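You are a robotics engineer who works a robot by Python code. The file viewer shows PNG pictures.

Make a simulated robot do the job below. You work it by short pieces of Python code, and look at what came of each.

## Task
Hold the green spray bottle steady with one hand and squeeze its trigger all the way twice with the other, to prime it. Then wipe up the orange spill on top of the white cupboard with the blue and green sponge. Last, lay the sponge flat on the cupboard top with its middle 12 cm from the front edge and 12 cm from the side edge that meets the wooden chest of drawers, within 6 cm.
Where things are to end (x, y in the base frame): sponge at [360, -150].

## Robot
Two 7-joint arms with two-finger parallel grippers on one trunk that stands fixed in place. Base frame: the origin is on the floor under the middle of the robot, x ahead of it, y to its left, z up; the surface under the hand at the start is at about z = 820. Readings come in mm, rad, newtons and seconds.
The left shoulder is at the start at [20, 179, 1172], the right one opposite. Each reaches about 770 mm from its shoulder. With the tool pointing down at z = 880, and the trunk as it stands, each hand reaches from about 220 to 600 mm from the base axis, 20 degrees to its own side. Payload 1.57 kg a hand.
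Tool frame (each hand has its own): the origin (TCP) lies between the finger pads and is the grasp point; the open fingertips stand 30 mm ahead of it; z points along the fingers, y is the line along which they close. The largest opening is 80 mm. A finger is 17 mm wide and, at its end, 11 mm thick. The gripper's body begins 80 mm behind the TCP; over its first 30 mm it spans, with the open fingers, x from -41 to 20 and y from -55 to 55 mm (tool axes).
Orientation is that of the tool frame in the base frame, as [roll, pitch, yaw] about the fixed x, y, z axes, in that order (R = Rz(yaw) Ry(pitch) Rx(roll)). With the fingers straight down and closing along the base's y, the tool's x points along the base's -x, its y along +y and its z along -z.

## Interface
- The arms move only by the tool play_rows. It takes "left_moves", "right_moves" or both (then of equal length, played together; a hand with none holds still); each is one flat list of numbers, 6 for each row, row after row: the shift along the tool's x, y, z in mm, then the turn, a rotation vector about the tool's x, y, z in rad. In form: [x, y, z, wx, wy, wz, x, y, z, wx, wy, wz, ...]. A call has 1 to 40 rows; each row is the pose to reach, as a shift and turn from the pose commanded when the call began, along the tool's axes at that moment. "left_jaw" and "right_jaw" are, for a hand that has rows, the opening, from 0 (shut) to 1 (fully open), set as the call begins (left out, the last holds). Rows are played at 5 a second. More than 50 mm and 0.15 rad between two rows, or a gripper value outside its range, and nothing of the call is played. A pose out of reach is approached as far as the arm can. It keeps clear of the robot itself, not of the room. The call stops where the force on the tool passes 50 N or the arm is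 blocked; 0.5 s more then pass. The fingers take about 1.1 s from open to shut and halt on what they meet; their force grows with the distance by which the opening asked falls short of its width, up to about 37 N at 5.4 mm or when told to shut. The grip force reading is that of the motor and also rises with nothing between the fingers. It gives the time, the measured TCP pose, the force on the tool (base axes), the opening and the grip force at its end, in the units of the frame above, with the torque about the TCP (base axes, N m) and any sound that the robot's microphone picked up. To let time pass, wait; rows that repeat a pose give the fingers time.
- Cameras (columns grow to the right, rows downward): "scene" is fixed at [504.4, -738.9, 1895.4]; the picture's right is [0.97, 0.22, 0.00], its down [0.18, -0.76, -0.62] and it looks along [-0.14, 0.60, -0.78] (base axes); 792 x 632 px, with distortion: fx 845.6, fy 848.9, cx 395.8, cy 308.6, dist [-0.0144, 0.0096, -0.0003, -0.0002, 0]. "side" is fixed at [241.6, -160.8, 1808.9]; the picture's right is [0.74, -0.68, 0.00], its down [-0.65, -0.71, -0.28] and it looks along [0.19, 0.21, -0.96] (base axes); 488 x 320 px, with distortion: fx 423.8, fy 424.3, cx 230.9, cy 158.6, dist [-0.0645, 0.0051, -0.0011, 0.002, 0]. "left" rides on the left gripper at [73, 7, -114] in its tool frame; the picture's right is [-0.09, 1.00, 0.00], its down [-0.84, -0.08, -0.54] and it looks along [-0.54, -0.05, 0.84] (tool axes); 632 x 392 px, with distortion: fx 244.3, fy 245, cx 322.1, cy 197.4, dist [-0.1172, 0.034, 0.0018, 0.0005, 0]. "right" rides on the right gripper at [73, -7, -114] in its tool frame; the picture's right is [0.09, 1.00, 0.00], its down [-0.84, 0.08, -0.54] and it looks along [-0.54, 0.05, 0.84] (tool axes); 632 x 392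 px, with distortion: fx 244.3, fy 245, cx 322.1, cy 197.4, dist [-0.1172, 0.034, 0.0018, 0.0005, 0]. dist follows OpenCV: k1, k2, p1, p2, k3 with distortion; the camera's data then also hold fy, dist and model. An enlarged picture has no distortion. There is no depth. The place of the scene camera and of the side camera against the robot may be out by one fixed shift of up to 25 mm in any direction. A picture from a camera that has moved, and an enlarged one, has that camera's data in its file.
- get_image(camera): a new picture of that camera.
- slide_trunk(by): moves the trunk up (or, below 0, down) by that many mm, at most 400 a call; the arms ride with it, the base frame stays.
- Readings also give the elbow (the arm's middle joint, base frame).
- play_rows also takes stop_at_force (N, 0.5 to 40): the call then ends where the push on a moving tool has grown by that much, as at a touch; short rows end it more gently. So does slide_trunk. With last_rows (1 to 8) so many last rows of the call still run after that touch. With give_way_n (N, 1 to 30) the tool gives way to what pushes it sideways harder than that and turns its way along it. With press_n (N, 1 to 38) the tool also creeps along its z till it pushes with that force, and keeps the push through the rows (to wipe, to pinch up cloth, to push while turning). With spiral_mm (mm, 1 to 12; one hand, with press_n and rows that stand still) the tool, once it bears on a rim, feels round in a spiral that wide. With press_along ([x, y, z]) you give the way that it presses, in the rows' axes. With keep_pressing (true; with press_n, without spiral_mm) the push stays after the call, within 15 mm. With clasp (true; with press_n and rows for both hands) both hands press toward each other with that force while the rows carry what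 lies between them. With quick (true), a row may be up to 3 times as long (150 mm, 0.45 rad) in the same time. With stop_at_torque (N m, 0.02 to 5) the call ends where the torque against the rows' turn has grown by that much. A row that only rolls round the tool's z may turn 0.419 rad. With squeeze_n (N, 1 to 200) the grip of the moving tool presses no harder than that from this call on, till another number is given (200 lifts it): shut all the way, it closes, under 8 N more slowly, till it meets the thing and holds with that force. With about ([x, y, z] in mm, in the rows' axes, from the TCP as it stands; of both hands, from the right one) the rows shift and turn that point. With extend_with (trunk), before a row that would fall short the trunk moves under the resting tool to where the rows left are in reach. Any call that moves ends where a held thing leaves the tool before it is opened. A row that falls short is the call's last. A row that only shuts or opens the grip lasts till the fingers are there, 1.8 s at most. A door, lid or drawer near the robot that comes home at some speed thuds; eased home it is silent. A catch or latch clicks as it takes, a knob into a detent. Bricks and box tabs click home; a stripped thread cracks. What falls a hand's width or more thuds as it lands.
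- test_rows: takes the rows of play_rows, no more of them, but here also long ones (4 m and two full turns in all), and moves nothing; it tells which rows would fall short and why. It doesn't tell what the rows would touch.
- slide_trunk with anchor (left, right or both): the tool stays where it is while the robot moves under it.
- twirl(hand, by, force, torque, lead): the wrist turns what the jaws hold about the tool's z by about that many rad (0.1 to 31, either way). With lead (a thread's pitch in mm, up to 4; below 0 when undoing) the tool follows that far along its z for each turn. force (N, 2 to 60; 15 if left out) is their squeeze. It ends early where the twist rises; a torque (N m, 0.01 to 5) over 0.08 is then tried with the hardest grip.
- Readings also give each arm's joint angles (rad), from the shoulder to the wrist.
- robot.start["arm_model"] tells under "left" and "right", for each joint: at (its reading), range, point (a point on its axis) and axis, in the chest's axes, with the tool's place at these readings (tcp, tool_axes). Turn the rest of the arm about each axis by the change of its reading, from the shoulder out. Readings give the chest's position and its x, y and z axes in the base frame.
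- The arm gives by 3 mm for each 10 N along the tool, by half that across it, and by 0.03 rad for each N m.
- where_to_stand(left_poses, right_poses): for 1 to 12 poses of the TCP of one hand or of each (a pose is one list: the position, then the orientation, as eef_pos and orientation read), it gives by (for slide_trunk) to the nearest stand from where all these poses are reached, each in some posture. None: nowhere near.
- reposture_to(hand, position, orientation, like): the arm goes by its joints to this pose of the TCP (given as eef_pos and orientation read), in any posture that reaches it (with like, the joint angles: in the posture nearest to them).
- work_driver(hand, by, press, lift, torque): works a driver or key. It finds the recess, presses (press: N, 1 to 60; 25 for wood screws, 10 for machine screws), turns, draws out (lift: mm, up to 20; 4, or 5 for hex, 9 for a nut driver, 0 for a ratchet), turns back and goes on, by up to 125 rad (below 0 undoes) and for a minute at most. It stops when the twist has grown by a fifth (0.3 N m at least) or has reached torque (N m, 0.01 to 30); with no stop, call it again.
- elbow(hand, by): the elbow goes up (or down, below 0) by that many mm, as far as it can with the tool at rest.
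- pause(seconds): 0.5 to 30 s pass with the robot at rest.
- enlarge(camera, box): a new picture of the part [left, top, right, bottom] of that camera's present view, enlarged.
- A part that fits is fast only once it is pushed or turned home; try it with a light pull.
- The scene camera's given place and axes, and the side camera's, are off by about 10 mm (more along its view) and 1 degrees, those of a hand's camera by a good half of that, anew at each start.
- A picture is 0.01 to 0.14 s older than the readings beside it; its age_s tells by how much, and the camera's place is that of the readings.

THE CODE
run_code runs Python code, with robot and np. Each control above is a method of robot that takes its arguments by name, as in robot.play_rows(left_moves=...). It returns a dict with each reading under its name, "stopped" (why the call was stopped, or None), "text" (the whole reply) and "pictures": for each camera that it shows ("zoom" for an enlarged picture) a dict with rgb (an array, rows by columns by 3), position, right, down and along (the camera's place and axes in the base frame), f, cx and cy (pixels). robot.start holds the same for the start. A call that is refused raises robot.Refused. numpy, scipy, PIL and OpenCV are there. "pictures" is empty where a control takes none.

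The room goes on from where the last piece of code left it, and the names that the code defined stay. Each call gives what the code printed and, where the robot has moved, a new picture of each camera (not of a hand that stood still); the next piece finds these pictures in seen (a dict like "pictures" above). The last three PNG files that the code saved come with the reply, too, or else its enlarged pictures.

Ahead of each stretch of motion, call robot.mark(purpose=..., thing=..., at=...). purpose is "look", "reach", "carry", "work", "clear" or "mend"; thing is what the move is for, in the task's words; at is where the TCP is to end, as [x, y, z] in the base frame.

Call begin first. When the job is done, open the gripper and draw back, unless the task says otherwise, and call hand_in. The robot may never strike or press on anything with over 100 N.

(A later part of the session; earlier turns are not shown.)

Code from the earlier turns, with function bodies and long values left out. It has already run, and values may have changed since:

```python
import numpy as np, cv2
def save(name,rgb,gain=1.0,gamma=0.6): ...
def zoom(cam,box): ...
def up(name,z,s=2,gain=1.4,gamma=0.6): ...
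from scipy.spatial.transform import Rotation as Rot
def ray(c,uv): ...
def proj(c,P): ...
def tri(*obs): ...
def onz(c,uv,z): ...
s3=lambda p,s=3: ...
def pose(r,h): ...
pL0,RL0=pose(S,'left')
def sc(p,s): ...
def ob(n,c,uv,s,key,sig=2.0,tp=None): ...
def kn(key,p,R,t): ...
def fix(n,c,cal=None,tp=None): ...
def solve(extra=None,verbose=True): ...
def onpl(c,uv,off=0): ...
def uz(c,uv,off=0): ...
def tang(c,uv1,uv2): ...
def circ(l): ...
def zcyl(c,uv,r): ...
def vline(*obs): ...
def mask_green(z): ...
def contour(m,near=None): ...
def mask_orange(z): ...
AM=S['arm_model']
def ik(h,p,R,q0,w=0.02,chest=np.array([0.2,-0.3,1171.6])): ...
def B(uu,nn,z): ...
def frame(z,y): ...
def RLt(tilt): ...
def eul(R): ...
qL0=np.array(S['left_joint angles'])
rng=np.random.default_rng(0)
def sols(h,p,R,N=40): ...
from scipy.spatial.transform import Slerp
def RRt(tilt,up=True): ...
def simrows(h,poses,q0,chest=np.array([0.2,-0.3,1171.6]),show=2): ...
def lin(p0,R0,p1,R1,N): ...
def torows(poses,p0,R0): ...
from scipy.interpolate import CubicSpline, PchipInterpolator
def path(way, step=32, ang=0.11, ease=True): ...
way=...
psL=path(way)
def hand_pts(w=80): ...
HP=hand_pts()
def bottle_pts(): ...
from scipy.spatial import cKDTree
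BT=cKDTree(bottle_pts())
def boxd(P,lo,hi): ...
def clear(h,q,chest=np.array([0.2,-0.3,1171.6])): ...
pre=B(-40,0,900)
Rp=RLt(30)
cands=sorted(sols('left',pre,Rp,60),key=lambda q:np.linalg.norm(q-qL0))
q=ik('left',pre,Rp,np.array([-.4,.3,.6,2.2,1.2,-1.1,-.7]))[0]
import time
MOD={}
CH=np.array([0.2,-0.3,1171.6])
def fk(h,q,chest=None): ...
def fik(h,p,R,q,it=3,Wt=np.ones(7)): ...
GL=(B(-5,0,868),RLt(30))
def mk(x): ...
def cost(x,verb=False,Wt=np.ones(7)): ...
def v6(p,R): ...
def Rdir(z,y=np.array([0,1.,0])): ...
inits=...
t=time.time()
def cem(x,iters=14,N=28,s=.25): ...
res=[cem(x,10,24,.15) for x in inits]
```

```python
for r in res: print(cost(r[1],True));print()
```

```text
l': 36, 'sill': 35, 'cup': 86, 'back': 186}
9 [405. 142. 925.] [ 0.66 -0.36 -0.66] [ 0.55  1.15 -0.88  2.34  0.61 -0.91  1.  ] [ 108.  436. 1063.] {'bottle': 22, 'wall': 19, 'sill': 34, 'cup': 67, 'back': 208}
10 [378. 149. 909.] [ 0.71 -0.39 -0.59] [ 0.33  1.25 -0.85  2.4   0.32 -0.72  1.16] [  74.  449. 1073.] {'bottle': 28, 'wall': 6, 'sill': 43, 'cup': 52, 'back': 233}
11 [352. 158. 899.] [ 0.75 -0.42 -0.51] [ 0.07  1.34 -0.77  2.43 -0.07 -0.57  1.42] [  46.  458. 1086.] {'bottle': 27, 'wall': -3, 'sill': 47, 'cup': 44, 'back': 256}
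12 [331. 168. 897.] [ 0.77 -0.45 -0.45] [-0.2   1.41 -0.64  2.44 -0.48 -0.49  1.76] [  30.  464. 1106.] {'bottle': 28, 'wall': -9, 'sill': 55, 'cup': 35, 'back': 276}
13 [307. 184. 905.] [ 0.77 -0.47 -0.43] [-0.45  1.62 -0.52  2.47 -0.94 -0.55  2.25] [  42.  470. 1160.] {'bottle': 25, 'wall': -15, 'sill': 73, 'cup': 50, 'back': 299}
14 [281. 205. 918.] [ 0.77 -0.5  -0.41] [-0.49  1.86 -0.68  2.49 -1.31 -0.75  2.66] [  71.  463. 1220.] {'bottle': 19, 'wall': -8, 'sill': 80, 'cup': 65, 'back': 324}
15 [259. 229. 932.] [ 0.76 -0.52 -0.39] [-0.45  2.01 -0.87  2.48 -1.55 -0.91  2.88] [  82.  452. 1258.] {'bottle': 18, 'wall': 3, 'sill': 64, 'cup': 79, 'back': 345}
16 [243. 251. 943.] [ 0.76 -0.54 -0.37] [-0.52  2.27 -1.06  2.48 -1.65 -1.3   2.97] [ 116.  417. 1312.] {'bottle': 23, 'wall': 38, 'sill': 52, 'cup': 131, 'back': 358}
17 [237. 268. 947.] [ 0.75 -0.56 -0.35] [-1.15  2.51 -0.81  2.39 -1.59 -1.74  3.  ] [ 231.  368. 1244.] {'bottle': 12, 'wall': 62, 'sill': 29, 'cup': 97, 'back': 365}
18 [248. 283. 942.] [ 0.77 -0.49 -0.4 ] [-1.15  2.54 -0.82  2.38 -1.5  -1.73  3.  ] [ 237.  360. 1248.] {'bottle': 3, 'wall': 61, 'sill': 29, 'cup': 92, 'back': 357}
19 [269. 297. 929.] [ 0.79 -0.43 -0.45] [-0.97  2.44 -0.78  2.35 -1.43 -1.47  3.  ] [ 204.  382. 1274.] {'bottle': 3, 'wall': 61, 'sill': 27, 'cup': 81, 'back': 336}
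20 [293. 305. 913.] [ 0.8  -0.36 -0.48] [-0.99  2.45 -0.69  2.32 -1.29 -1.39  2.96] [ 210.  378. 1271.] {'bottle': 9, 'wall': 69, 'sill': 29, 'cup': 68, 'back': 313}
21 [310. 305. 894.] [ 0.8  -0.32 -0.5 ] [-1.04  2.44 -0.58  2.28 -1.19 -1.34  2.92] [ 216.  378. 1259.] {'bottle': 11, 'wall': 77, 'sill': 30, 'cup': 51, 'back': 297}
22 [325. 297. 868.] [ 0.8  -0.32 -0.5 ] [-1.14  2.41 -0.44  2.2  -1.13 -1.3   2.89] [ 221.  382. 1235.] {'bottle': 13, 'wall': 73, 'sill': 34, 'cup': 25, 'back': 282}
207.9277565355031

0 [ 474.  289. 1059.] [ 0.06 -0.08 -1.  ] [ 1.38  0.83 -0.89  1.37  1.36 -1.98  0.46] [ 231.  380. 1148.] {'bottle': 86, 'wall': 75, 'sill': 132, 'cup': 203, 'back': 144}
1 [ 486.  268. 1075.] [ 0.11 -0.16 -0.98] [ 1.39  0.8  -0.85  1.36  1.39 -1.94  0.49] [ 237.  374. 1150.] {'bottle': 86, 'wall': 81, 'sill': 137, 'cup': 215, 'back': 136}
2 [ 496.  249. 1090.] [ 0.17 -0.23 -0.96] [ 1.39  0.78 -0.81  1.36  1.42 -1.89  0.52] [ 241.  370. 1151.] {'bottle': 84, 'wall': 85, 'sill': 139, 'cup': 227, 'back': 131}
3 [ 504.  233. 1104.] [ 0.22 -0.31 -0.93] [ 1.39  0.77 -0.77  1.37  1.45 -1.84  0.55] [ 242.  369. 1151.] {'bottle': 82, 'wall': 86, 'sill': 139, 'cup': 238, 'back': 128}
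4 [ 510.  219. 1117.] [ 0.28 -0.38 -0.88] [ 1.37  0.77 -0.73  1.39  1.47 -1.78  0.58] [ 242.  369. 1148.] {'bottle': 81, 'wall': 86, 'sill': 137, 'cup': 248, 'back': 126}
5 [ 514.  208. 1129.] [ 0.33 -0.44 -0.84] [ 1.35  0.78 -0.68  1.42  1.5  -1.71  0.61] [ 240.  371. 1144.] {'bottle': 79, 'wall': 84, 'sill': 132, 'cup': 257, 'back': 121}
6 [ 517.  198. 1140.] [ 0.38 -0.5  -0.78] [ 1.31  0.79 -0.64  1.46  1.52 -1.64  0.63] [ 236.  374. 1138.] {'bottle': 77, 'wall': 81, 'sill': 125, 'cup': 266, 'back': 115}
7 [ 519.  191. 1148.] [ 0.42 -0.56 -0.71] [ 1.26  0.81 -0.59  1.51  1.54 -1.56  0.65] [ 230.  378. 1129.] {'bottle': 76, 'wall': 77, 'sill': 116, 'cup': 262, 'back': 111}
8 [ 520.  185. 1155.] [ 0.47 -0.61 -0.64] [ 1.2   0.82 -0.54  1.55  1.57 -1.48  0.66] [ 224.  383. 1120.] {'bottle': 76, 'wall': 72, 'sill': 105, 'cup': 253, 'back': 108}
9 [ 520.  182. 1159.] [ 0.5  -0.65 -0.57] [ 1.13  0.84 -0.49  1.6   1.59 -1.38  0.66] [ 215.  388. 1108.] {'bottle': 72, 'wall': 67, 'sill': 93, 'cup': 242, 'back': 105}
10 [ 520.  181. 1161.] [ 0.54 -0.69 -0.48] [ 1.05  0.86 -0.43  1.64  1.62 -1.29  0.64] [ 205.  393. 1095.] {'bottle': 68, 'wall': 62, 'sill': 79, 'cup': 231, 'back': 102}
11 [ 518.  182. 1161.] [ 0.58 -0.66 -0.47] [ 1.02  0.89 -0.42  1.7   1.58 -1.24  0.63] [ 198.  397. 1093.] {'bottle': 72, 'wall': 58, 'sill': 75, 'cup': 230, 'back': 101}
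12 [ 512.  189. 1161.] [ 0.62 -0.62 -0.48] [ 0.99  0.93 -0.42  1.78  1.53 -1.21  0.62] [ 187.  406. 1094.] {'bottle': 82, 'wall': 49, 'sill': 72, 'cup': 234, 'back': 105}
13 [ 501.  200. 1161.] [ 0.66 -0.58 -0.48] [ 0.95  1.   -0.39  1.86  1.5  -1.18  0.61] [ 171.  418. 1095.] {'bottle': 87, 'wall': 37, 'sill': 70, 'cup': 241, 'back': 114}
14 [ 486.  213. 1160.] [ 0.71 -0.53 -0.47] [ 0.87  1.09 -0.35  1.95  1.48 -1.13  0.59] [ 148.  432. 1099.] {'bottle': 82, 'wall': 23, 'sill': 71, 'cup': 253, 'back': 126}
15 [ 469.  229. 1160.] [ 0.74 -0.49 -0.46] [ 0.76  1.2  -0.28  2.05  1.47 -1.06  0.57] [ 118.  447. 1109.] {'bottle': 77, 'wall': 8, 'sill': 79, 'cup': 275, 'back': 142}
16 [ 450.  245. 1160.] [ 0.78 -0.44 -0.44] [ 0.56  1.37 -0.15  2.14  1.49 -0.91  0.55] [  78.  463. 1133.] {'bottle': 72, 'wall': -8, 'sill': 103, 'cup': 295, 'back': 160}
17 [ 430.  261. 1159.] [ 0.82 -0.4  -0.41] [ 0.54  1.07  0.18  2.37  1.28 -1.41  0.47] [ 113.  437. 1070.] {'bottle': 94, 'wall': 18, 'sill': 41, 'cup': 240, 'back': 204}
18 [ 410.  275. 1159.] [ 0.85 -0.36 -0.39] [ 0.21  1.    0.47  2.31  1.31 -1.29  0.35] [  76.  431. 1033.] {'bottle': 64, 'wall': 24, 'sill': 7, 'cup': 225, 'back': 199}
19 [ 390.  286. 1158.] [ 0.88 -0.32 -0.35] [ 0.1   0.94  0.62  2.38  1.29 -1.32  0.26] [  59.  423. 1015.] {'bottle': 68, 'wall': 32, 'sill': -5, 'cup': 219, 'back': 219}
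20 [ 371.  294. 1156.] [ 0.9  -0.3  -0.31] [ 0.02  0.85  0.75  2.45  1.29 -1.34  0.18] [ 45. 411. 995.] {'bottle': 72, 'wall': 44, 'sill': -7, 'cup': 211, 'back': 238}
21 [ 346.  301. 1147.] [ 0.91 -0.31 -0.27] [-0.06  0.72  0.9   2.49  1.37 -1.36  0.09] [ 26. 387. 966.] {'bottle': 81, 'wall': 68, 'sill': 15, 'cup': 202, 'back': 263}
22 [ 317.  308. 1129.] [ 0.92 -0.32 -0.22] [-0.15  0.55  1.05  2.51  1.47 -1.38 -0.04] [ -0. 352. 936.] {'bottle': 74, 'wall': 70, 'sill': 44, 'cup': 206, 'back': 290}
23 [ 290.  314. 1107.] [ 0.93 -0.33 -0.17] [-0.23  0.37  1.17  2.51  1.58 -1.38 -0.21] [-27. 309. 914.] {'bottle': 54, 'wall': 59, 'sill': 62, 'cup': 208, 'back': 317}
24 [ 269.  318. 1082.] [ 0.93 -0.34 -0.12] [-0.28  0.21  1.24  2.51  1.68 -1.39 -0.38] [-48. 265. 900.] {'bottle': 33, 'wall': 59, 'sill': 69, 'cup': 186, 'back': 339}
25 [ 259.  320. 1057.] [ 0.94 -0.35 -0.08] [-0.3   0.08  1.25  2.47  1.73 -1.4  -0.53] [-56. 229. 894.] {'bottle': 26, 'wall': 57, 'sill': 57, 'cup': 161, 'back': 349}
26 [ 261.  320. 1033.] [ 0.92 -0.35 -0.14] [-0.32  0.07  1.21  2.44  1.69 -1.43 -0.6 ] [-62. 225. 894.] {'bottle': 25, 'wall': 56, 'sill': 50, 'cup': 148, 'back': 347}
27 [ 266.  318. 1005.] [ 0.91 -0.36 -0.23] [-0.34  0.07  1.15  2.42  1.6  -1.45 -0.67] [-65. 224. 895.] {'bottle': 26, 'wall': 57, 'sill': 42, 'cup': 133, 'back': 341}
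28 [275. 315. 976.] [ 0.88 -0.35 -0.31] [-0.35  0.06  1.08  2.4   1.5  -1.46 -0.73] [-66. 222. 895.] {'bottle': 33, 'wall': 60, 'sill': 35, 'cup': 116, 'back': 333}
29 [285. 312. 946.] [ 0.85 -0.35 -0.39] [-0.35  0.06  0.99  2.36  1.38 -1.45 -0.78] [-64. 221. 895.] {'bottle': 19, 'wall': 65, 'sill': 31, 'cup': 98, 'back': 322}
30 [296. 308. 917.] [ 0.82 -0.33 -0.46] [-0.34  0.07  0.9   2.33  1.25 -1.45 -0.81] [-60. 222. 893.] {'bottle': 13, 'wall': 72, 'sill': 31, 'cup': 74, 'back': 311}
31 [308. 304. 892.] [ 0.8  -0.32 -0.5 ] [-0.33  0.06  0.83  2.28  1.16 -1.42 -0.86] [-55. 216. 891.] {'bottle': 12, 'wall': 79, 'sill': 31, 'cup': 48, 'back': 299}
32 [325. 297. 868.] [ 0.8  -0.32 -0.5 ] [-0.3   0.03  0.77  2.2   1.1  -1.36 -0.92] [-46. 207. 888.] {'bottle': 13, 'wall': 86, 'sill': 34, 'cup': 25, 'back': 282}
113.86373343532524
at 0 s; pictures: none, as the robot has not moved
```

```python
def pen(d,need):
    return max(0,need-d['bottle'])**2*.02+max(0,55-d['wall'])**2*.005+max(0,(45 if need>20 else 28)-d['sill'])**2*.005+max(0,22-d['cup'])**2*.01+max(0,50-d['back'])**2*.01
rgL=MOD['left'][7]
def cost2(x,verb=False):
    qv=np.clip(x[:7],rgL[:,0]+.08,rgL[:,1]-.08);c=np.abs(qv-x[:7]).sum()*10;L=np.linalg.norm(qv-qL0);pl=pL0;D=0
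    for s in np.linspace(0,1,11)[1:]:
        q=qL0+(qv-qL0)*s;d=clear('left',q);c+=pen(d,40);p,R,pts,_=fk('left',q);D+=np.linalg.norm(p-pl);pl=p
        if verb: print('J',p.round(),R[:,2].round(2),q.round(2),pts[3].round(),pts[5].round(),{k:round(v) for k,v in d.items()})
    way=[(p,R),(x[7:10]*100,Rot.from_rotvec(x[10:13]).as_matrix()@RLt(20)),(B(-30,0,905),RLt(30)),GL]
    ps=path(way,step=30,ang=.1,ease=False)
    for i,(p,R) in enumerate(ps):
        q2,e=fik('left',p,R,q,3);L+=np.linalg.norm(q2-q);q=q2;d=clear('left',q);D+=np.linalg.norm(p-pl);pl=p
        c+=pen(d,28 if p[2]>975 else 9)+min(e,50)*.1+max(0,q[3]-2.46)*20
        if verb: print(i,p.round(),R[:,2].round(2),q.round(2),fk('left',q)[2][3].round(),fk('left',q)[2][5].round(),{k:round(v) for k,v in d.items()})
    return c+L+D/150
def cem(f,x,iters=14,N=28,s=.25):
    sig=np.ones_like(x)*s;best=(f(x),x)
    for it in range(iters):
        X=x+sig*rng.standard_normal((N,len(x)));cs=np.array([f(v) for v in X]);o=np.argsort(cs)[:N//4]
        if cs[o[0]]<best[0]: best=(cs[o[0]],X[o[0]])
        sig=.7*sig+.3*np.sqrt(((X[o]-x)**2).mean(0));x=X[o].mean(0)
    return best
t=time.time();res2=[]
for qv in ([0.4,.4,.3,2.3,1.5,-1.3,.1],[0.1,.3,.9,2.4,1.5,-1.3,-.1],[0.3,.2,.2,2.3,1.6,-1.2,.3]):
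    res2.append(cem(cost2,np.r_[qv,2.65,3.15,10.2,0,0,0],22,28,.15))
print([r[0] for r in res2],time.time()-t)
print(cost2(min(res2,key=lambda r:r[0])[1],True))
```

```text
[np.float64(8.597604283560662), np.float64(9.36710022899366), np.float64(10.661406136968335)] 96.046541929245
J [ 465.  282. 1051.] [ 0.08 -0.09 -0.99] [ 1.28  0.85 -0.79  1.47  1.34 -1.98  0.33] [ 225.  384. 1132.] [ 448.  301. 1259.] {'bottle': 73, 'wall': 71, 'sill': 116, 'cup': 196, 'back': 146}
J [ 468.  256. 1062.] [ 0.16 -0.18 -0.97] [ 1.21  0.83 -0.66  1.55  1.34 -1.95  0.24] [ 225.  381. 1118.] [ 434.  294. 1266.] {'bottle': 69, 'wall': 74, 'sill': 105, 'cup': 204, 'back': 142}
J [ 468.  235. 1075.] [ 0.24 -0.28 -0.93] [ 1.13  0.8  -0.52  1.63  1.35 -1.92  0.15] [ 224.  378. 1104.] [ 418.  293. 1271.] {'bottle': 60, 'wall': 77, 'sill': 93, 'cup': 216, 'back': 143}
J [ 466.  220. 1091.] [ 0.31 -0.37 -0.88] [ 1.06  0.78 -0.39  1.71  1.36 -1.89  0.06] [ 221.  375. 1089.] [ 401.  296. 1275.] {'bottle': 53, 'wall': 80, 'sill': 83, 'cup': 222, 'back': 144}
J [ 461.  210. 1107.] [ 0.38 -0.45 -0.81] [ 0.99  0.75 -0.25  1.78  1.36 -1.86 -0.04] [ 217.  373. 1074.] [ 381.  303. 1277.] {'bottle': 47, 'wall': 82, 'sill': 72, 'cup': 207, 'back': 142}
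J [ 455.  205. 1124.] [ 0.45 -0.51 -0.73] [ 0.91  0.73 -0.12  1.86  1.37 -1.83 -0.13] [ 211.  370. 1059.] [ 360.  313. 1277.] {'bottle': 43, 'wall': 85, 'sill': 63, 'cup': 192, 'back': 145}
J [ 446.  207. 1140.] [ 0.52 -0.56 -0.64] [ 0.84  0.7   0.01  1.94  1.37 -1.8  -0.22] [ 204.  367. 1044.] [ 337.  325. 1275.] {'bottle': 43, 'wall': 88, 'sill': 55, 'cup': 177, 'back': 150}
J [ 436.  213. 1156.] [ 0.59 -0.59 -0.55] [ 0.76  0.68  0.15  2.02  1.38 -1.77 -0.31] [ 195.  365. 1029.] [ 312.  338. 1271.] {'bottle': 48, 'wall': 90, 'sill': 49, 'cup': 163, 'back': 159}
J [ 424.  224. 1169.] [ 0.66 -0.6  -0.45] [ 0.69  0.65  0.28  2.09  1.39 -1.74 -0.4 ] [ 185.  362. 1014.] [ 286.  351. 1264.] {'bottle': 56, 'wall': 93, 'sill': 45, 'cup': 150, 'back': 172}
J [ 409.  238. 1181.] [ 0.72 -0.59 -0.36] [ 0.61  0.63  0.42  2.17  1.39 -1.71 -0.49] [173. 360. 999.] [ 258.  362. 1256.] {'bottle': 68, 'wall': 84, 'sill': 44, 'cup': 139, 'back': 188}
0 [ 381.  255. 1164.] [ 0.75 -0.57 -0.33] [ 0.47  0.6   0.6   2.27  1.43 -1.73 -0.47] [145. 357. 975.] [ 223.  375. 1234.] {'bottle': 65, 'wall': 71, 'sill': 45, 'cup': 127, 'back': 217}
1 [ 355.  271. 1145.] [ 0.78 -0.54 -0.31] [ 0.34  0.54  0.76  2.35  1.47 -1.75 -0.47] [119. 346. 952.] [ 191.  385. 1210.] {'bottle': 65, 'wall': 61, 'sill': 51, 'cup': 121, 'back': 243}
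2 [ 333.  285. 1124.] [ 0.81 -0.51 -0.29] [ 0.23  0.46  0.91  2.4   1.5  -1.77 -0.49] [ 95. 328. 931.] [ 163.  392. 1185.] {'bottle': 66, 'wall': 55, 'sill': 61, 'cup': 123, 'back': 267}
3 [ 314.  296. 1103.] [ 0.83 -0.48 -0.27] [ 0.15  0.37  1.03  2.43  1.52 -1.78 -0.53] [ 73. 306. 914.] [ 139.  397. 1160.] {'bottle': 48, 'wall': 51, 'sill': 64, 'cup': 131, 'back': 286}
4 [ 300.  305. 1080.] [ 0.86 -0.44 -0.25] [ 0.08  0.27  1.12  2.45  1.53 -1.78 -0.59] [ 53. 281. 899.] [ 120.  398. 1133.] {'bottle': 34, 'wall': 50, 'sill': 60, 'cup': 142, 'back': 302}
5 [ 290.  311. 1057.] [ 0.88 -0.41 -0.24] [ 0.02  0.16  1.18  2.46  1.51 -1.77 -0.65] [ 37. 252. 889.] [ 105.  397. 1106.] {'bottle': 27, 'wall': 53, 'sill': 45, 'cup': 153, 'back': 313}
6 [ 286.  314. 1032.] [ 0.9  -0.37 -0.22] [-0.02  0.05  1.21  2.45  1.48 -1.74 -0.72] [ 25. 221. 882.] [  96.  391. 1079.] {'bottle': 27, 'wall': 58, 'sill': 48, 'cup': 151, 'back': 320}
7 [ 286.  314. 1007.] [ 0.9  -0.35 -0.27] [-0.05 -0.    1.19  2.43  1.42 -1.73 -0.78] [ 16. 205. 880.] [  97.  388. 1062.] {'bottle': 27, 'wall': 62, 'sill': 51, 'cup': 134, 'back': 320}
8 [288. 313. 977.] [ 0.88 -0.35 -0.34] [-0.08 -0.03  1.15  2.41  1.34 -1.74 -0.83] [  9. 196. 880.] [ 104.  385. 1048.] {'bottle': 27, 'wall': 65, 'sill': 42, 'cup': 117, 'back': 318}
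9 [293. 311. 947.] [ 0.85 -0.34 -0.4 ] [-0.1  -0.06  1.1   2.37  1.24 -1.73 -0.89] [  3. 187. 880.] [ 114.  381. 1032.] {'bottle': 18, 'wall': 69, 'sill': 37, 'cup': 98, 'back': 314}
10 [298. 308. 918.] [ 0.82 -0.33 -0.47] [-0.12 -0.08  1.04  2.33  1.14 -1.71 -0.93] [  0. 181. 880.] [ 126.  377. 1016.] {'bottle': 13, 'wall': 74, 'sill': 33, 'cup': 75, 'back': 308}
11 [307. 304. 892.] [ 0.8  -0.32 -0.5 ] [-0.12 -0.11  0.99  2.28  1.06 -1.67 -0.99] [  0. 171. 880.] [139. 372. 997.] {'bottle': 13, 'wall': 79, 'sill': 31, 'cup': 48, 'back': 300}
12 [325. 297. 868.] [ 0.8  -0.32 -0.5 ] [-0.11 -0.14  0.93  2.2   1.   -1.6  -1.06] [  6. 160. 880.] [156. 365. 973.] {'bottle': 13, 'wall': 86, 'sill': 34, 'cup': 25, 'back': 282}
8.597604283560662
at 0 s; pictures: none, as the robot has not moved
```

```python
best=min(res2,key=lambda r:r[0])[1];qv=best[:7]
pv,Rv,_,_=fk('left',qv)
robot.mark(purpose='reach',thing='green spray bottle',at=[float(v) for v in GL[0].round()])
r=robot.reposture_to(hand='left',position=[float(v) for v in pv],orientation=[float(v) for v in eul(Rv)],like=[float(v) for v in qv])
print(r['text']);print(qv.round(2),pv.round(1))
```

```text
clock: 2.4
left_eef_pos: [408.8, 238.7, 1181.3]
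left_orientation: [2.371, 1.039, 1.608]
left_contact_force: [-0.5, 0.3, 0.3]
left_moment: [-0.04, -0.03, -0.01]
left_width: 79.7
left_gripper_force: 0.1
left_joint angles: [0.904, 1.709, -0.63, 2.171, 2.086, -0.572, -0.689]
left_elbow: [15.1, 469.2, 1205.0]
right_eef_pos: [452.9, -97.3, 1052.4]
right_orientation: [-3.141, 0.0, 3.14]
right_contact_force: [-0.5, 0.3, 0.4]
right_moment: [-0.02, -0.01, 0.02]
right_width: 80.0
right_gripper_force: 0.1
right_joint angles: [1.613, 0.52, -1.319, 1.503, -1.552, 1.843, -2.15]
right_elbow: [283.8, -301.7, 1189.2]
trunk travel left (down, up): [-225.0, 345.0]
chest position: [-0.3, 0.3, 1171.1]
chest axes: [[1.0, 0.0, 0.0], [0.0, 1.0, 0.0], [0.0, 0.0, 1.0]]
[ 0.61  0.63  0.42  2.17  1.39 -1.71 -0.49] [ 409.2  237.6 1181. ]
at 2 s; pictures: scene, left, side
```

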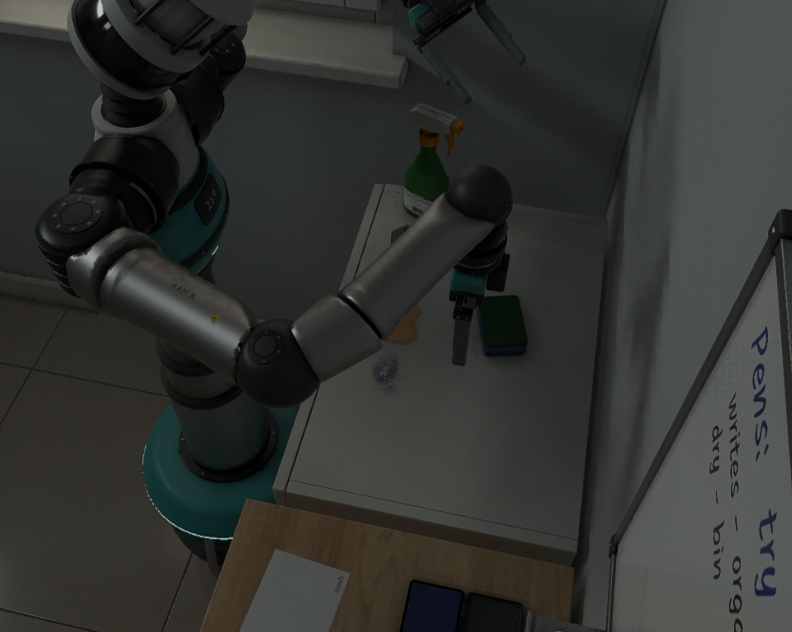

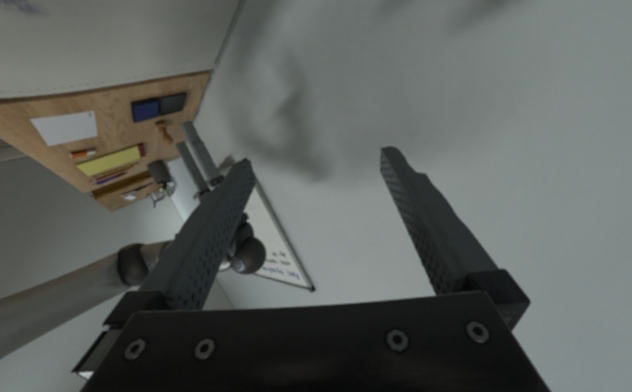

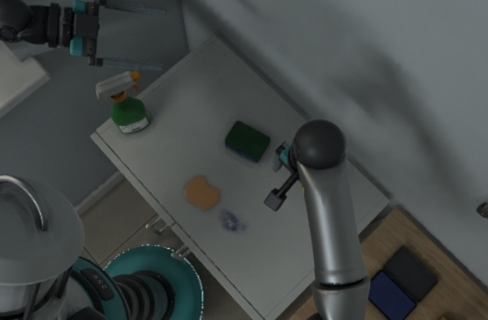

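```python
last=r
qL=np.array(r['left_joint angles']);pL,RL=pose(r,'left')
zw3=zoom('scene',[170,0,440,120]); zw4=zoom('side',[0,0,120,130])
up('a.png',zw3,1.8,1.4);up('b.png',zw4,2.5,1.3)
x=best
way=[(pL,RL),(x[7:10]*100,Rot.from_rotvec(x[10:13]).as_matrix()@RLt(20)),(B(-30,0,905),RLt(30)),GL]
ps=path(way,step=30,ang=.1,ease=False);q=qL.copy()
for i,(p,R) in enumerate(ps):
    q,e=fik('left',p,R,q,4);d=clear('left',q)
    print(i,p.round(),q.round(2),fk('left',q)[2][3].round(),fk('left',q)[2][5].round(),{k:round(v) for k,v in d.items()},round(e,1))
print(robot.test_rows(left_moves=torows(ps,pL,RL))['text'])
```

```text
0 [ 380.  256. 1164.] [ 0.98  1.91 -0.86  2.27  2.38 -0.4  -0.95] [ -34.  460. 1230.] [ 223.  375. 1235.] {'bottle': 66, 'wall': -5, 'sill': 163, 'cup': 285, 'back': 217} 0.0
1 [ 355.  271. 1145.] [ 1.15  2.03 -1.11  2.34  2.53 -0.35 -1.13] [ -71.  452. 1226.] [ 191.  385. 1211.] {'bottle': 66, 'wall': 3, 'sill': 136, 'cup': 262, 'back': 244} 0.0
2 [ 332.  285. 1124.] [ 1.29  2.12 -1.34  2.4   2.61 -0.33 -1.25] [-102.  442. 1213.] [ 163.  392. 1186.] {'bottle': 65, 'wall': 13, 'sill': 108, 'cup': 239, 'back': 267} 0.0
3 [ 314.  296. 1103.] [ 1.41  2.2  -1.53  2.43  2.65 -0.32 -1.35] [-127.  431. 1197.] [ 139.  397. 1160.] {'bottle': 48, 'wall': 24, 'sill': 83, 'cup': 216, 'back': 286} 0.0
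4 [ 300.  305. 1080.] [ 1.5   2.27 -1.71  2.45  2.66 -0.3  -1.44] [-146.  420. 1180.] [ 120.  398. 1134.] {'bottle': 34, 'wall': 35, 'sill': 60, 'cup': 194, 'back': 302} 0.0
5 [ 290.  311. 1057.] [ 1.58  2.32 -1.87  2.46  2.67 -0.28 -1.51] [-159.  410. 1162.] [ 105.  397. 1107.] {'bottle': 27, 'wall': 45, 'sill': 45, 'cup': 173, 'back': 313} 0.0
6 [ 286.  314. 1032.] [ 1.66  2.36 -2.03  2.45  2.67 -0.24 -1.57] [-166.  403. 1143.] [  96.  391. 1079.] {'bottle': 27, 'wall': 52, 'sill': 48, 'cup': 151, 'back': 320} 0.0
7 [ 286.  314. 1006.] [ 1.66  2.33 -2.11  2.43  2.65 -0.19 -1.58] [-160.  407. 1142.] [  97.  388. 1062.] {'bottle': 27, 'wall': 48, 'sill': 51, 'cup': 134, 'back': 320} 0.0
8 [288. 313. 977.] [ 1.62  2.25 -2.16  2.41  2.63 -0.13 -1.58] [-144.  420. 1148.] [ 104.  385. 1048.] {'bottle': 27, 'wall': 35, 'sill': 42, 'cup': 117, 'back': 318} 0.0
9 [293. 311. 947.] [ 1.59  2.16 -2.22  2.37  2.62 -0.05 -1.58] [-122.  434. 1152.] [ 114.  381. 1032.] {'bottle': 18, 'wall': 21, 'sill': 37, 'cup': 98, 'back': 314} 0.0
10 [298. 308. 918.] [ 1.56  2.05 -2.26  2.33  2.62  0.03 -1.57] [ -95.  448. 1155.] [ 126.  377. 1016.] {'bottle': 13, 'wall': 7, 'sill': 33, 'cup': 75, 'back': 308} 0.0
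11 [307. 304. 892.] [ 1.65  1.97 -2.39  2.28  2.62  0.08 -1.57] [ -73.  455. 1144.] [139. 372. 997.] {'bottle': 13, 'wall': 0, 'sill': 27, 'cup': 48, 'back': 300} 0.0
12 [325. 297. 868.] [ 1.4   1.74 -2.29  2.2   2.    0.29 -0.87] [ -12.  469. 1158.] [156. 365. 973.] {'bottle': 13, 'wall': -14, 'sill': 22, 'cup': 24, 'back': 283} 14.6
every row is in reach
at 2 s; pictures: scene, side, a.png, b.png
```

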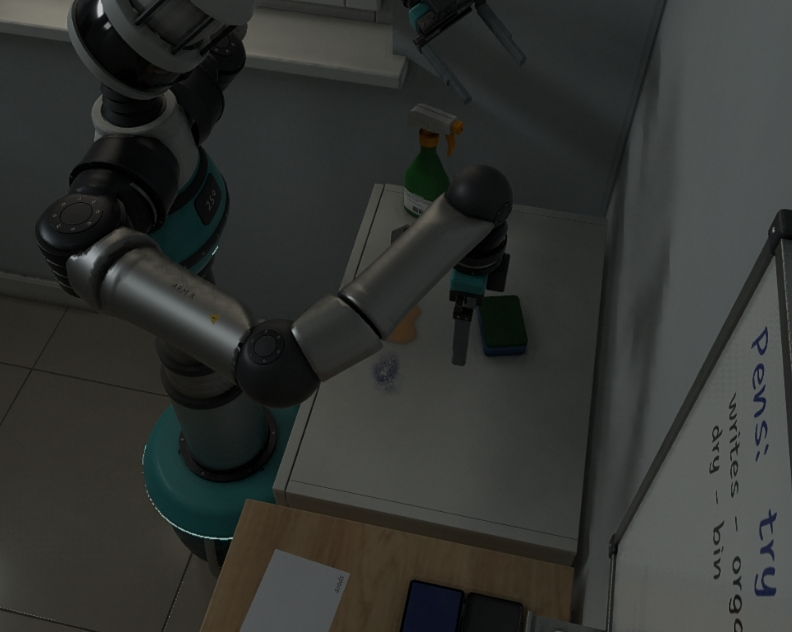

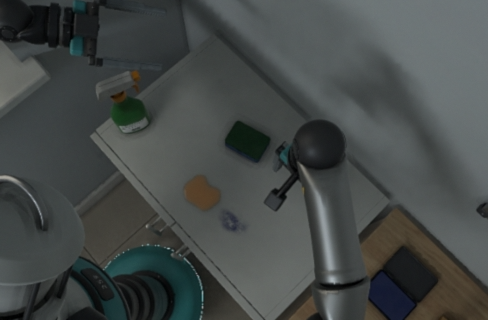

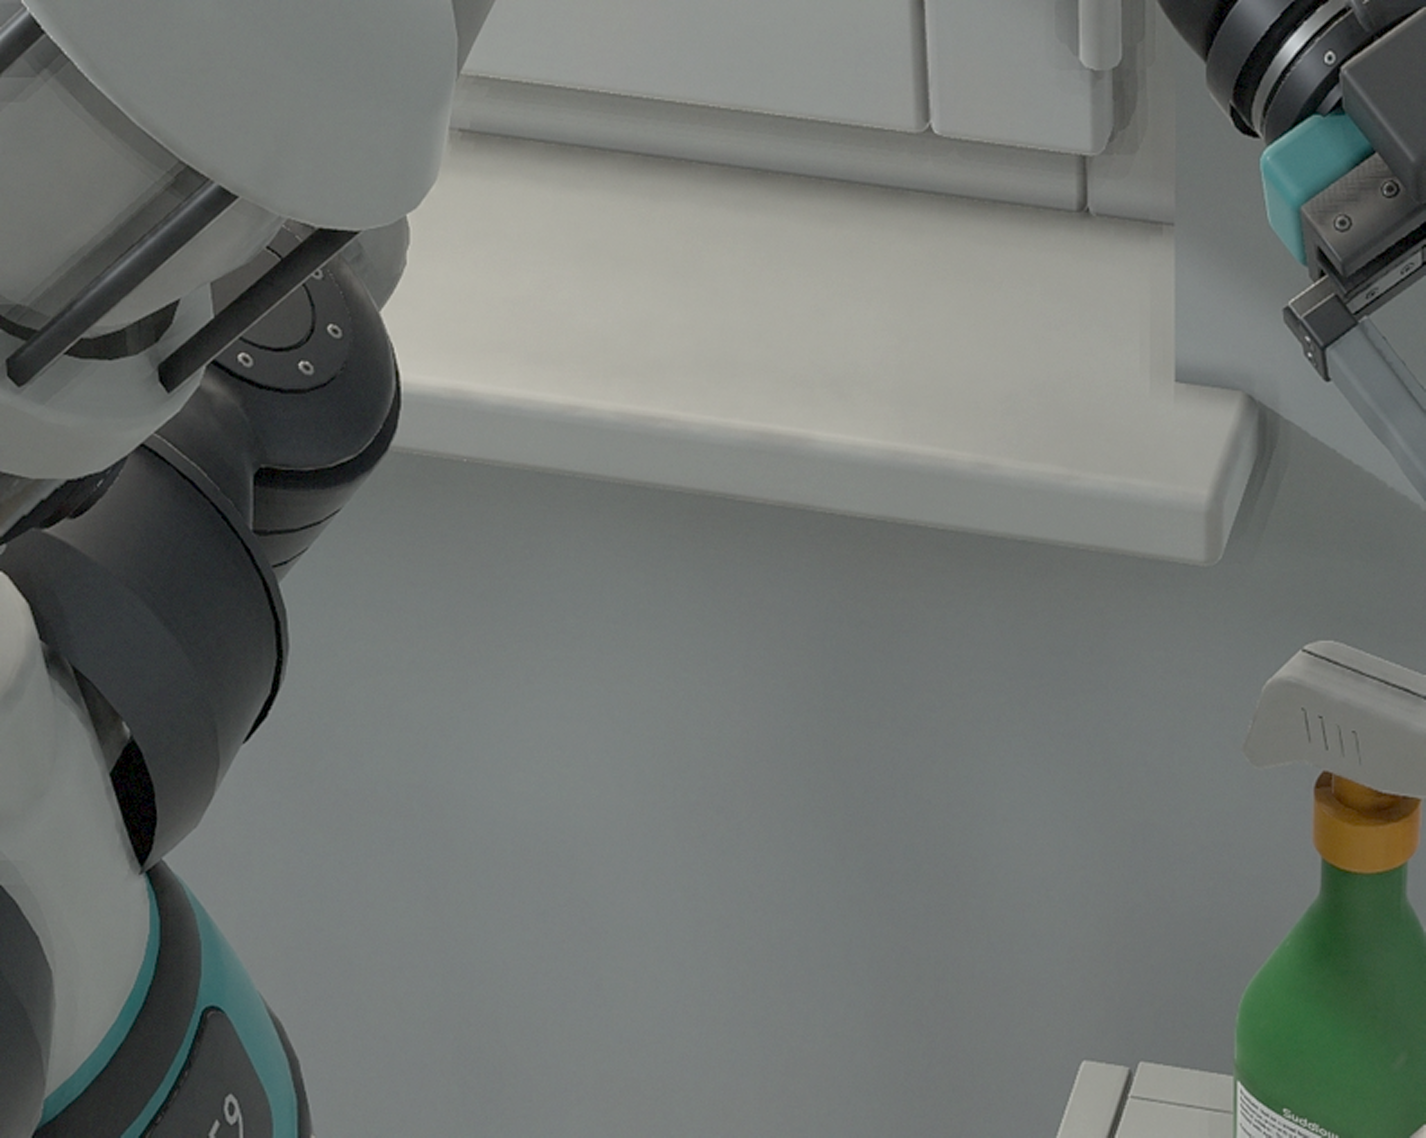

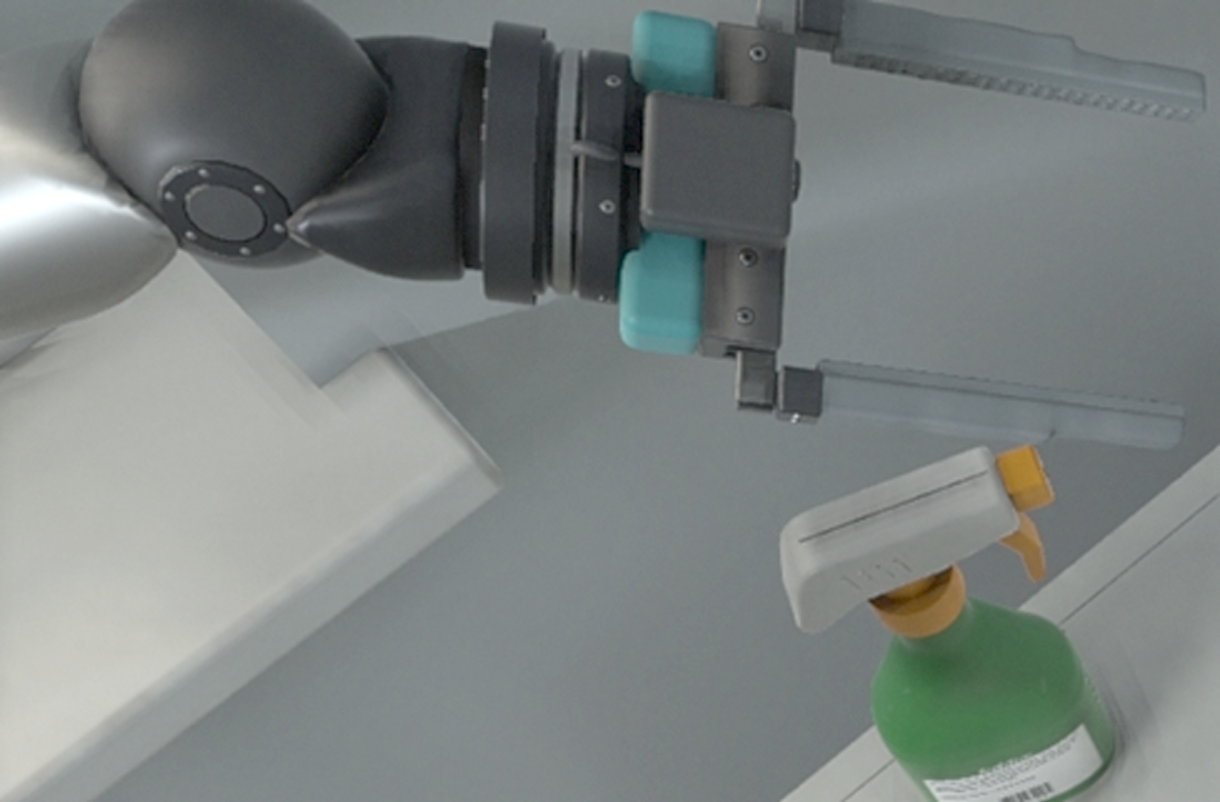

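```python
def resample(way,N,ease=True):
    ps=np.array([w[0] for w in way],float);Rs=Rot.from_matrix([w[1] for w in way])
    seg=[max(np.linalg.norm(ps[i+1]-ps[i])/32,(Rs[i].inv()*Rs[i+1]).magnitude()/.11,1e-3) for i in range(len(way)-1)]
    T=np.r_[0,np.cumsum(seg)]
    fp=PchipInterpolator(T,ps) if len(way)>2 else (lambda t: ps[0]+(ps[1]-ps[0])*t/T[-1])
    fr=Slerp(T,Rs);w=np.ones(N)
    if ease and N>=4: w[0]=w[-1]=.4;w[1]=w[-2]=.8
    ts=np.minimum(np.cumsum(w)/w.sum()*T[-1],T[-1])
    return [(fp(t),fr(t).as_matrix()) for t in ts]
def steps(ps,p0,R0):
    a=[(p0,R0)]+list(ps)
    return max(np.linalg.norm(a[i+1][0]-a[i][0]) for i in range(len(ps))),max(Rot.from_matrix(a[i][1].T@a[i+1][1]).magnitude() for i in range(len(ps)))
pR,RR=pose(last,'right');qR=np.array(last['right_joint angles'])
RS=RRt(15,True);preR=B(15,0,979)-RS[:,2]*125
wayL=[(pL,RL),(B(-48,0,1040),RLt(16)),(B(-32,0,912),RLt(30))]
N=19
psL=resample(wayL,N);psR=resample([(pR,RR),(preR,RS)],N)
print(steps(psL,pL,RL),steps(psR,pR,RR))
q=qL.copy();q2=qR.copy();ok=True
for (p,R),(p2,R2) in zip(psL,psR):
    q,e=fik('left',p,R,q,4);q2,e2=fik('right',p2,R2,q2,4);d=clear('left',q)
    hh=cKDTree(p+HP@R.T).query(p2+HP@R2.T)[0].min()
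    print(p.round(),q.round(2),fk('left',q)[2][3].round(),{k:round(v) for k,v in d.items()},'hands',round(hh),fk('right',q2)[2][3].round())
mvL=torows(psL,pL,RL);mvR=torows(psR,pR,RR)
print(robot.test_rows(left_moves=mvL,right_moves=mvR)['text'])
```

```text
(np.float64(23.964282401128983), 0.0538585999087024) (np.float64(18.29767447912334), 0.1276743074809469)
[ 401.  243. 1177.] [ 0.92  1.77 -0.69  2.2   2.17 -0.52 -0.76] [1.000e+00 4.680e+02 1.214e+03] {'bottle': 80, 'wall': -13, 'sill': 179, 'cup': 301, 'back': 196} hands 229 [ 288. -297. 1187.]
[ 385.  253. 1169.] [ 0.97  1.88 -0.81  2.25  2.3  -0.44 -0.86] [ -25.  463. 1226.] {'bottle': 71, 'wall': -8, 'sill': 170, 'cup': 291, 'back': 212} hands 231 [ 288. -297. 1182.]
[ 367.  263. 1158.] [ 1.07  1.97 -0.97  2.3   2.42 -0.39 -0.97] [ -52.  457. 1229.] {'bottle': 67, 'wall': -2, 'sill': 155, 'cup': 278, 'back': 231} hands 235 [ 288. -297. 1175.]
[ 350.  273. 1146.] [ 1.17  2.04 -1.12  2.35  2.49 -0.37 -1.06] [ -76.  450. 1226.] {'bottle': 72, 'wall': 5, 'sill': 137, 'cup': 265, 'back': 248} hands 239 [ 287. -299. 1166.]
[ 335.  283. 1133.] [ 1.25  2.11 -1.25  2.39  2.55 -0.35 -1.13] [ -97.  443. 1220.] {'bottle': 74, 'wall': 12, 'sill': 119, 'cup': 251, 'back': 264} hands 235 [ 285. -302. 1157.]
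[ 321.  291. 1120.] [ 1.32  2.17 -1.37  2.42  2.58 -0.34 -1.18] [-115.  435. 1212.] {'bottle': 63, 'wall': 20, 'sill': 103, 'cup': 237, 'back': 278} hands 229 [ 283. -306. 1147.]
[ 310.  298. 1106.] [ 1.38  2.22 -1.48  2.44  2.6  -0.33 -1.23] [-131.  427. 1204.] {'bottle': 52, 'wall': 28, 'sill': 89, 'cup': 224, 'back': 291} hands 221 [ 279. -311. 1137.]
[ 300.  304. 1092.] [ 1.42  2.27 -1.58  2.46  2.61 -0.32 -1.27] [-144.  420. 1196.] {'bottle': 41, 'wall': 35, 'sill': 75, 'cup': 211, 'back': 302} hands 212 [ 275. -315. 1126.]
[ 293.  308. 1077.] [ 1.46  2.3  -1.68  2.47  2.62 -0.3  -1.31] [-153.  414. 1188.] {'bottle': 32, 'wall': 41, 'sill': 62, 'cup': 199, 'back': 310} hands 203 [ 271. -320. 1115.]
[ 287.  312. 1062.] [ 1.49  2.33 -1.78  2.48  2.62 -0.27 -1.34] [-160.  410. 1179.] {'bottle': 27, 'wall': 45, 'sill': 54, 'cup': 187, 'back': 317} hands 192 [ 266. -324. 1104.]
[ 285.  313. 1047.] [ 1.53  2.34 -1.87  2.48  2.62 -0.23 -1.37] [-163.  407. 1171.] {'bottle': 28, 'wall': 48, 'sill': 52, 'cup': 172, 'back': 320} hands 178 [ 261. -326. 1093.]
[ 285.  313. 1031.] [ 1.53  2.32 -1.93  2.48  2.6  -0.19 -1.38] [-160.  410. 1169.] {'bottle': 28, 'wall': 45, 'sill': 53, 'cup': 160, 'back': 321} hands 160 [ 256. -328. 1082.]
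[ 285.  313. 1014.] [ 1.51  2.29 -1.96  2.46  2.59 -0.17 -1.39] [-153.  415. 1171.] {'bottle': 28, 'wall': 40, 'sill': 52, 'cup': 149, 'back': 321} hands 136 [ 252. -328. 1071.]
[286. 313. 996.] [ 1.49  2.25 -2.    2.45  2.57 -0.13 -1.41] [-144.  421. 1173.] {'bottle': 27, 'wall': 34, 'sill': 52, 'cup': 137, 'back': 321} hands 115 [ 248. -324. 1058.]
[287. 312. 977.] [ 1.48  2.21 -2.04  2.43  2.55 -0.09 -1.42] [-134.  428. 1173.] {'bottle': 29, 'wall': 27, 'sill': 46, 'cup': 125, 'back': 319} hands 99 [ 243. -316. 1040.]
[289. 311. 957.] [ 1.47  2.15 -2.09  2.4   2.54 -0.05 -1.43] [-121.  435. 1172.] {'bottle': 23, 'wall': 20, 'sill': 40, 'cup': 112, 'back': 317} hands 87 [ 234. -302. 1014.]
[293. 310. 937.] [ 1.47  2.09 -2.14  2.37  2.53 -0.   -1.43] [-105.  443. 1170.] {'bottle': 17, 'wall': 12, 'sill': 39, 'cup': 95, 'back': 314} hands 77 [ 218. -281.  982.]
[297. 308. 920.] [ 1.47  2.03 -2.18  2.35  2.53  0.04 -1.43] [ -90.  450. 1167.] {'bottle': 14, 'wall': 5, 'sill': 36, 'cup': 77, 'back': 310} hands 67 [ 201. -261.  956.]
[300. 307. 912.] [ 1.47  2.   -2.2   2.33  2.53  0.07 -1.43] [ -81.  453. 1165.] {'bottle': 13, 'wall': 2, 'sill': 34, 'cup': 69, 'back': 307} hands 58 [ 190. -250.  944.]
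every row is in reach
at 2 s; pictures: scene, side
```

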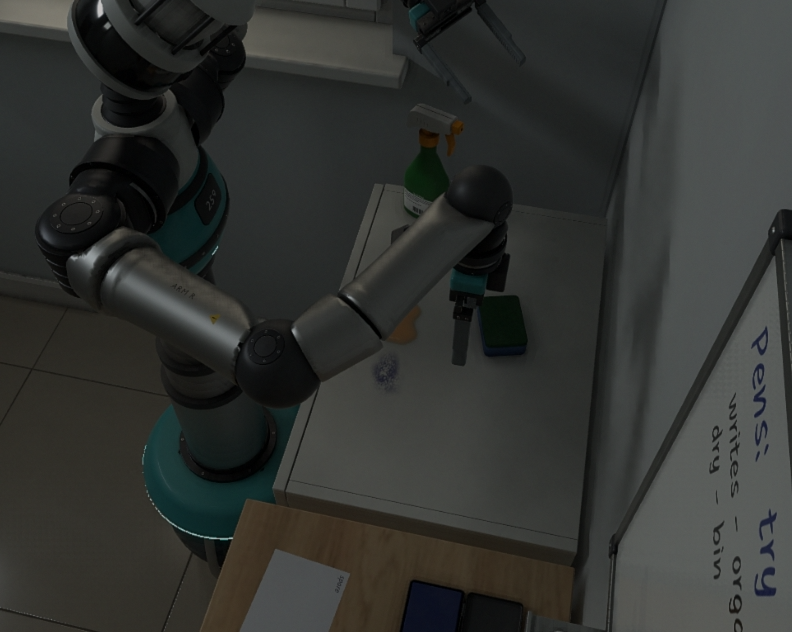

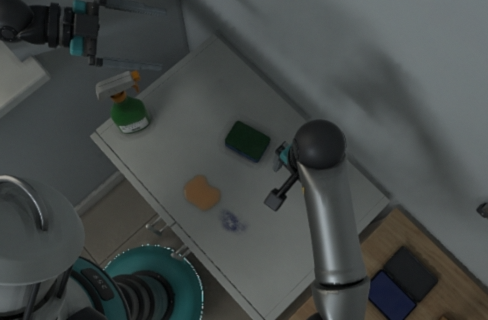

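```python
robot.mark(purpose='reach',thing='green spray bottle and its trigger',at=[float(v) for v in GL[0].round()])
r=robot.play_rows(left_moves=mvL,right_moves=mvR,left_jaw=1,right_jaw=1);last=r
cmdL=psL[-1];cmdR=psR[-1]
print(r['text']);print(cmdL[0],cmdR[0])
```

```text
clock: 6.7
left_eef_pos: [300.3, 305.7, 910.8]
left_orientation: [-3.133, 1.054, 2.761]
left_contact_force: [0.1, 0.2, 0.2]
left_moment: [0.0, 0.01, 0.02]
left_width: 79.7
left_gripper_force: 0.1
left_joint angles: [1.473, 1.983, -2.217, 2.328, 2.32, 0.084, -1.227]
left_elbow: [-77.0, 454.1, 1164.0]
right_eef_pos: [295.7, 174.8, 1011.0]
right_orientation: [-3.141, -1.309, 1.179]
right_contact_force: [-0.5, -0.2, 0.5]
right_moment: [0.0, 0.02, -0.03]
right_width: 80.0
right_gripper_force: 0.0
right_joint angles: [0.593, 0.337, -1.127, 2.304, -2.77, 0.873, 0.389]
right_elbow: [185.2, -252.1, 941.7]
left joints allow a turn about the tool's z of: [2.269, -4.712]
right joints allow a turn about the tool's z of: [1.745, -3.665]
trunk travel left (down, up): [-225.0, 345.0]
chest position: [0.0, 0.5, 1171.5]
chest axes: [[1.0, 0.0, 0.0001], [0.0, 1.0, 0.0], [-0.0001, 0.0, 1.0]]
[299.53145985 307.29073498 912.        ] [ 297.86431338  177.7355572  1011.35238064]
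at 7 s; pictures: scene, right, left, side
```

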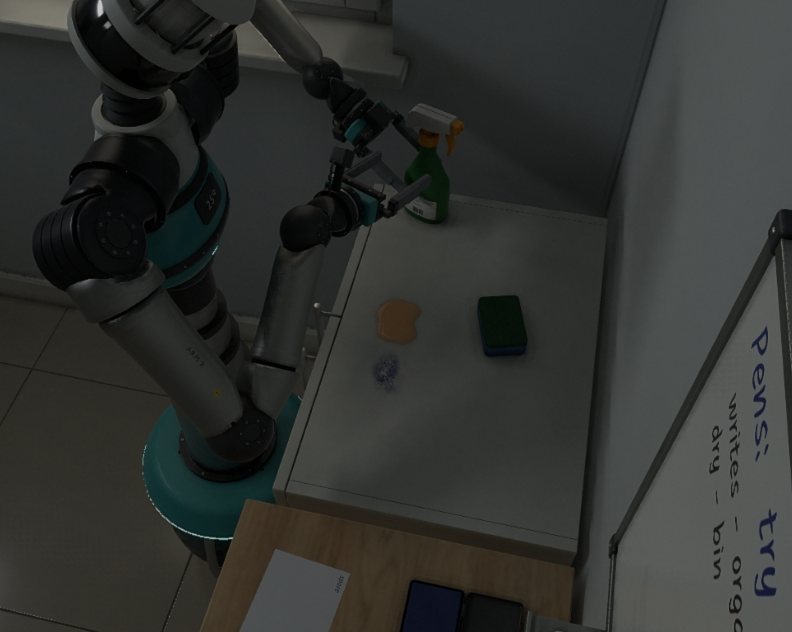

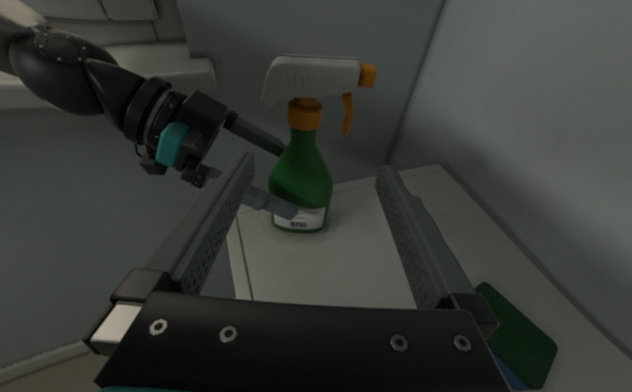

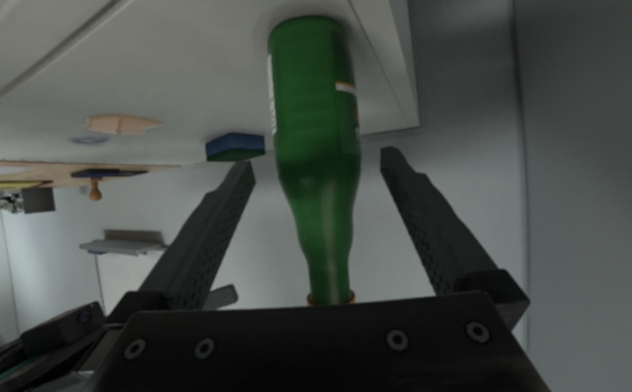

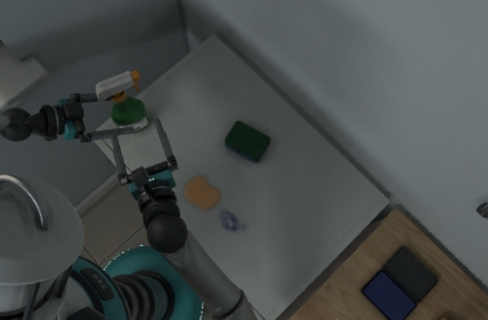

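```python
zr1=zoom('right',[255,48,385,150]); zl1=zoom('left',[230,0,410,320]); zr2=zoom('right',[240,130,360,245])
up('a.png',zr1,2.5,1.6);up('b.png',zl1,3,1.6);up('c.png',zr2,2.5,1.6)
P1=r['pictures'] if r['pictures'] else seen
for z in (zr1,zl1,zr2): print({a:b for a,b in z.items() if a!='rgb'})
```

```text
{'position': array([ 254.4,   93.8, 1111.9]), 'right': array([ 0.9308, -0.3549,  0.0885]), 'down': array([-0.209 , -0.7144, -0.6678]), 'along': array([ 0.3002,  0.6031, -0.7391]), 'f': 865.1, 'cx': 324.1, 'cy': 557.8, 'age_s': 0.105}
{'position': array([177.4, 361.5, 903.7]), 'right': array([0.4183, 0.9051, 0.0756]), 'down': array([-0.0832, -0.0447,  0.9956]), 'along': array([ 0.9045, -0.4228,  0.0566]), 'f': 277.5, 'cx': 318.8, 'cy': 244.6, 'age_s': 0.103}
{'position': array([ 254.4,   93.8, 1111.9]), 'right': array([ 0.9308, -0.3549,  0.0885]), 'down': array([-0.209 , -0.7144, -0.6678]), 'along': array([ 0.3002,  0.6031, -0.7391]), 'f': 812.7, 'cx': 391.9, 'cy': 228.9, 'age_s': 0.105}
at 7 s; pictures: a.png, b.png, c.png
```

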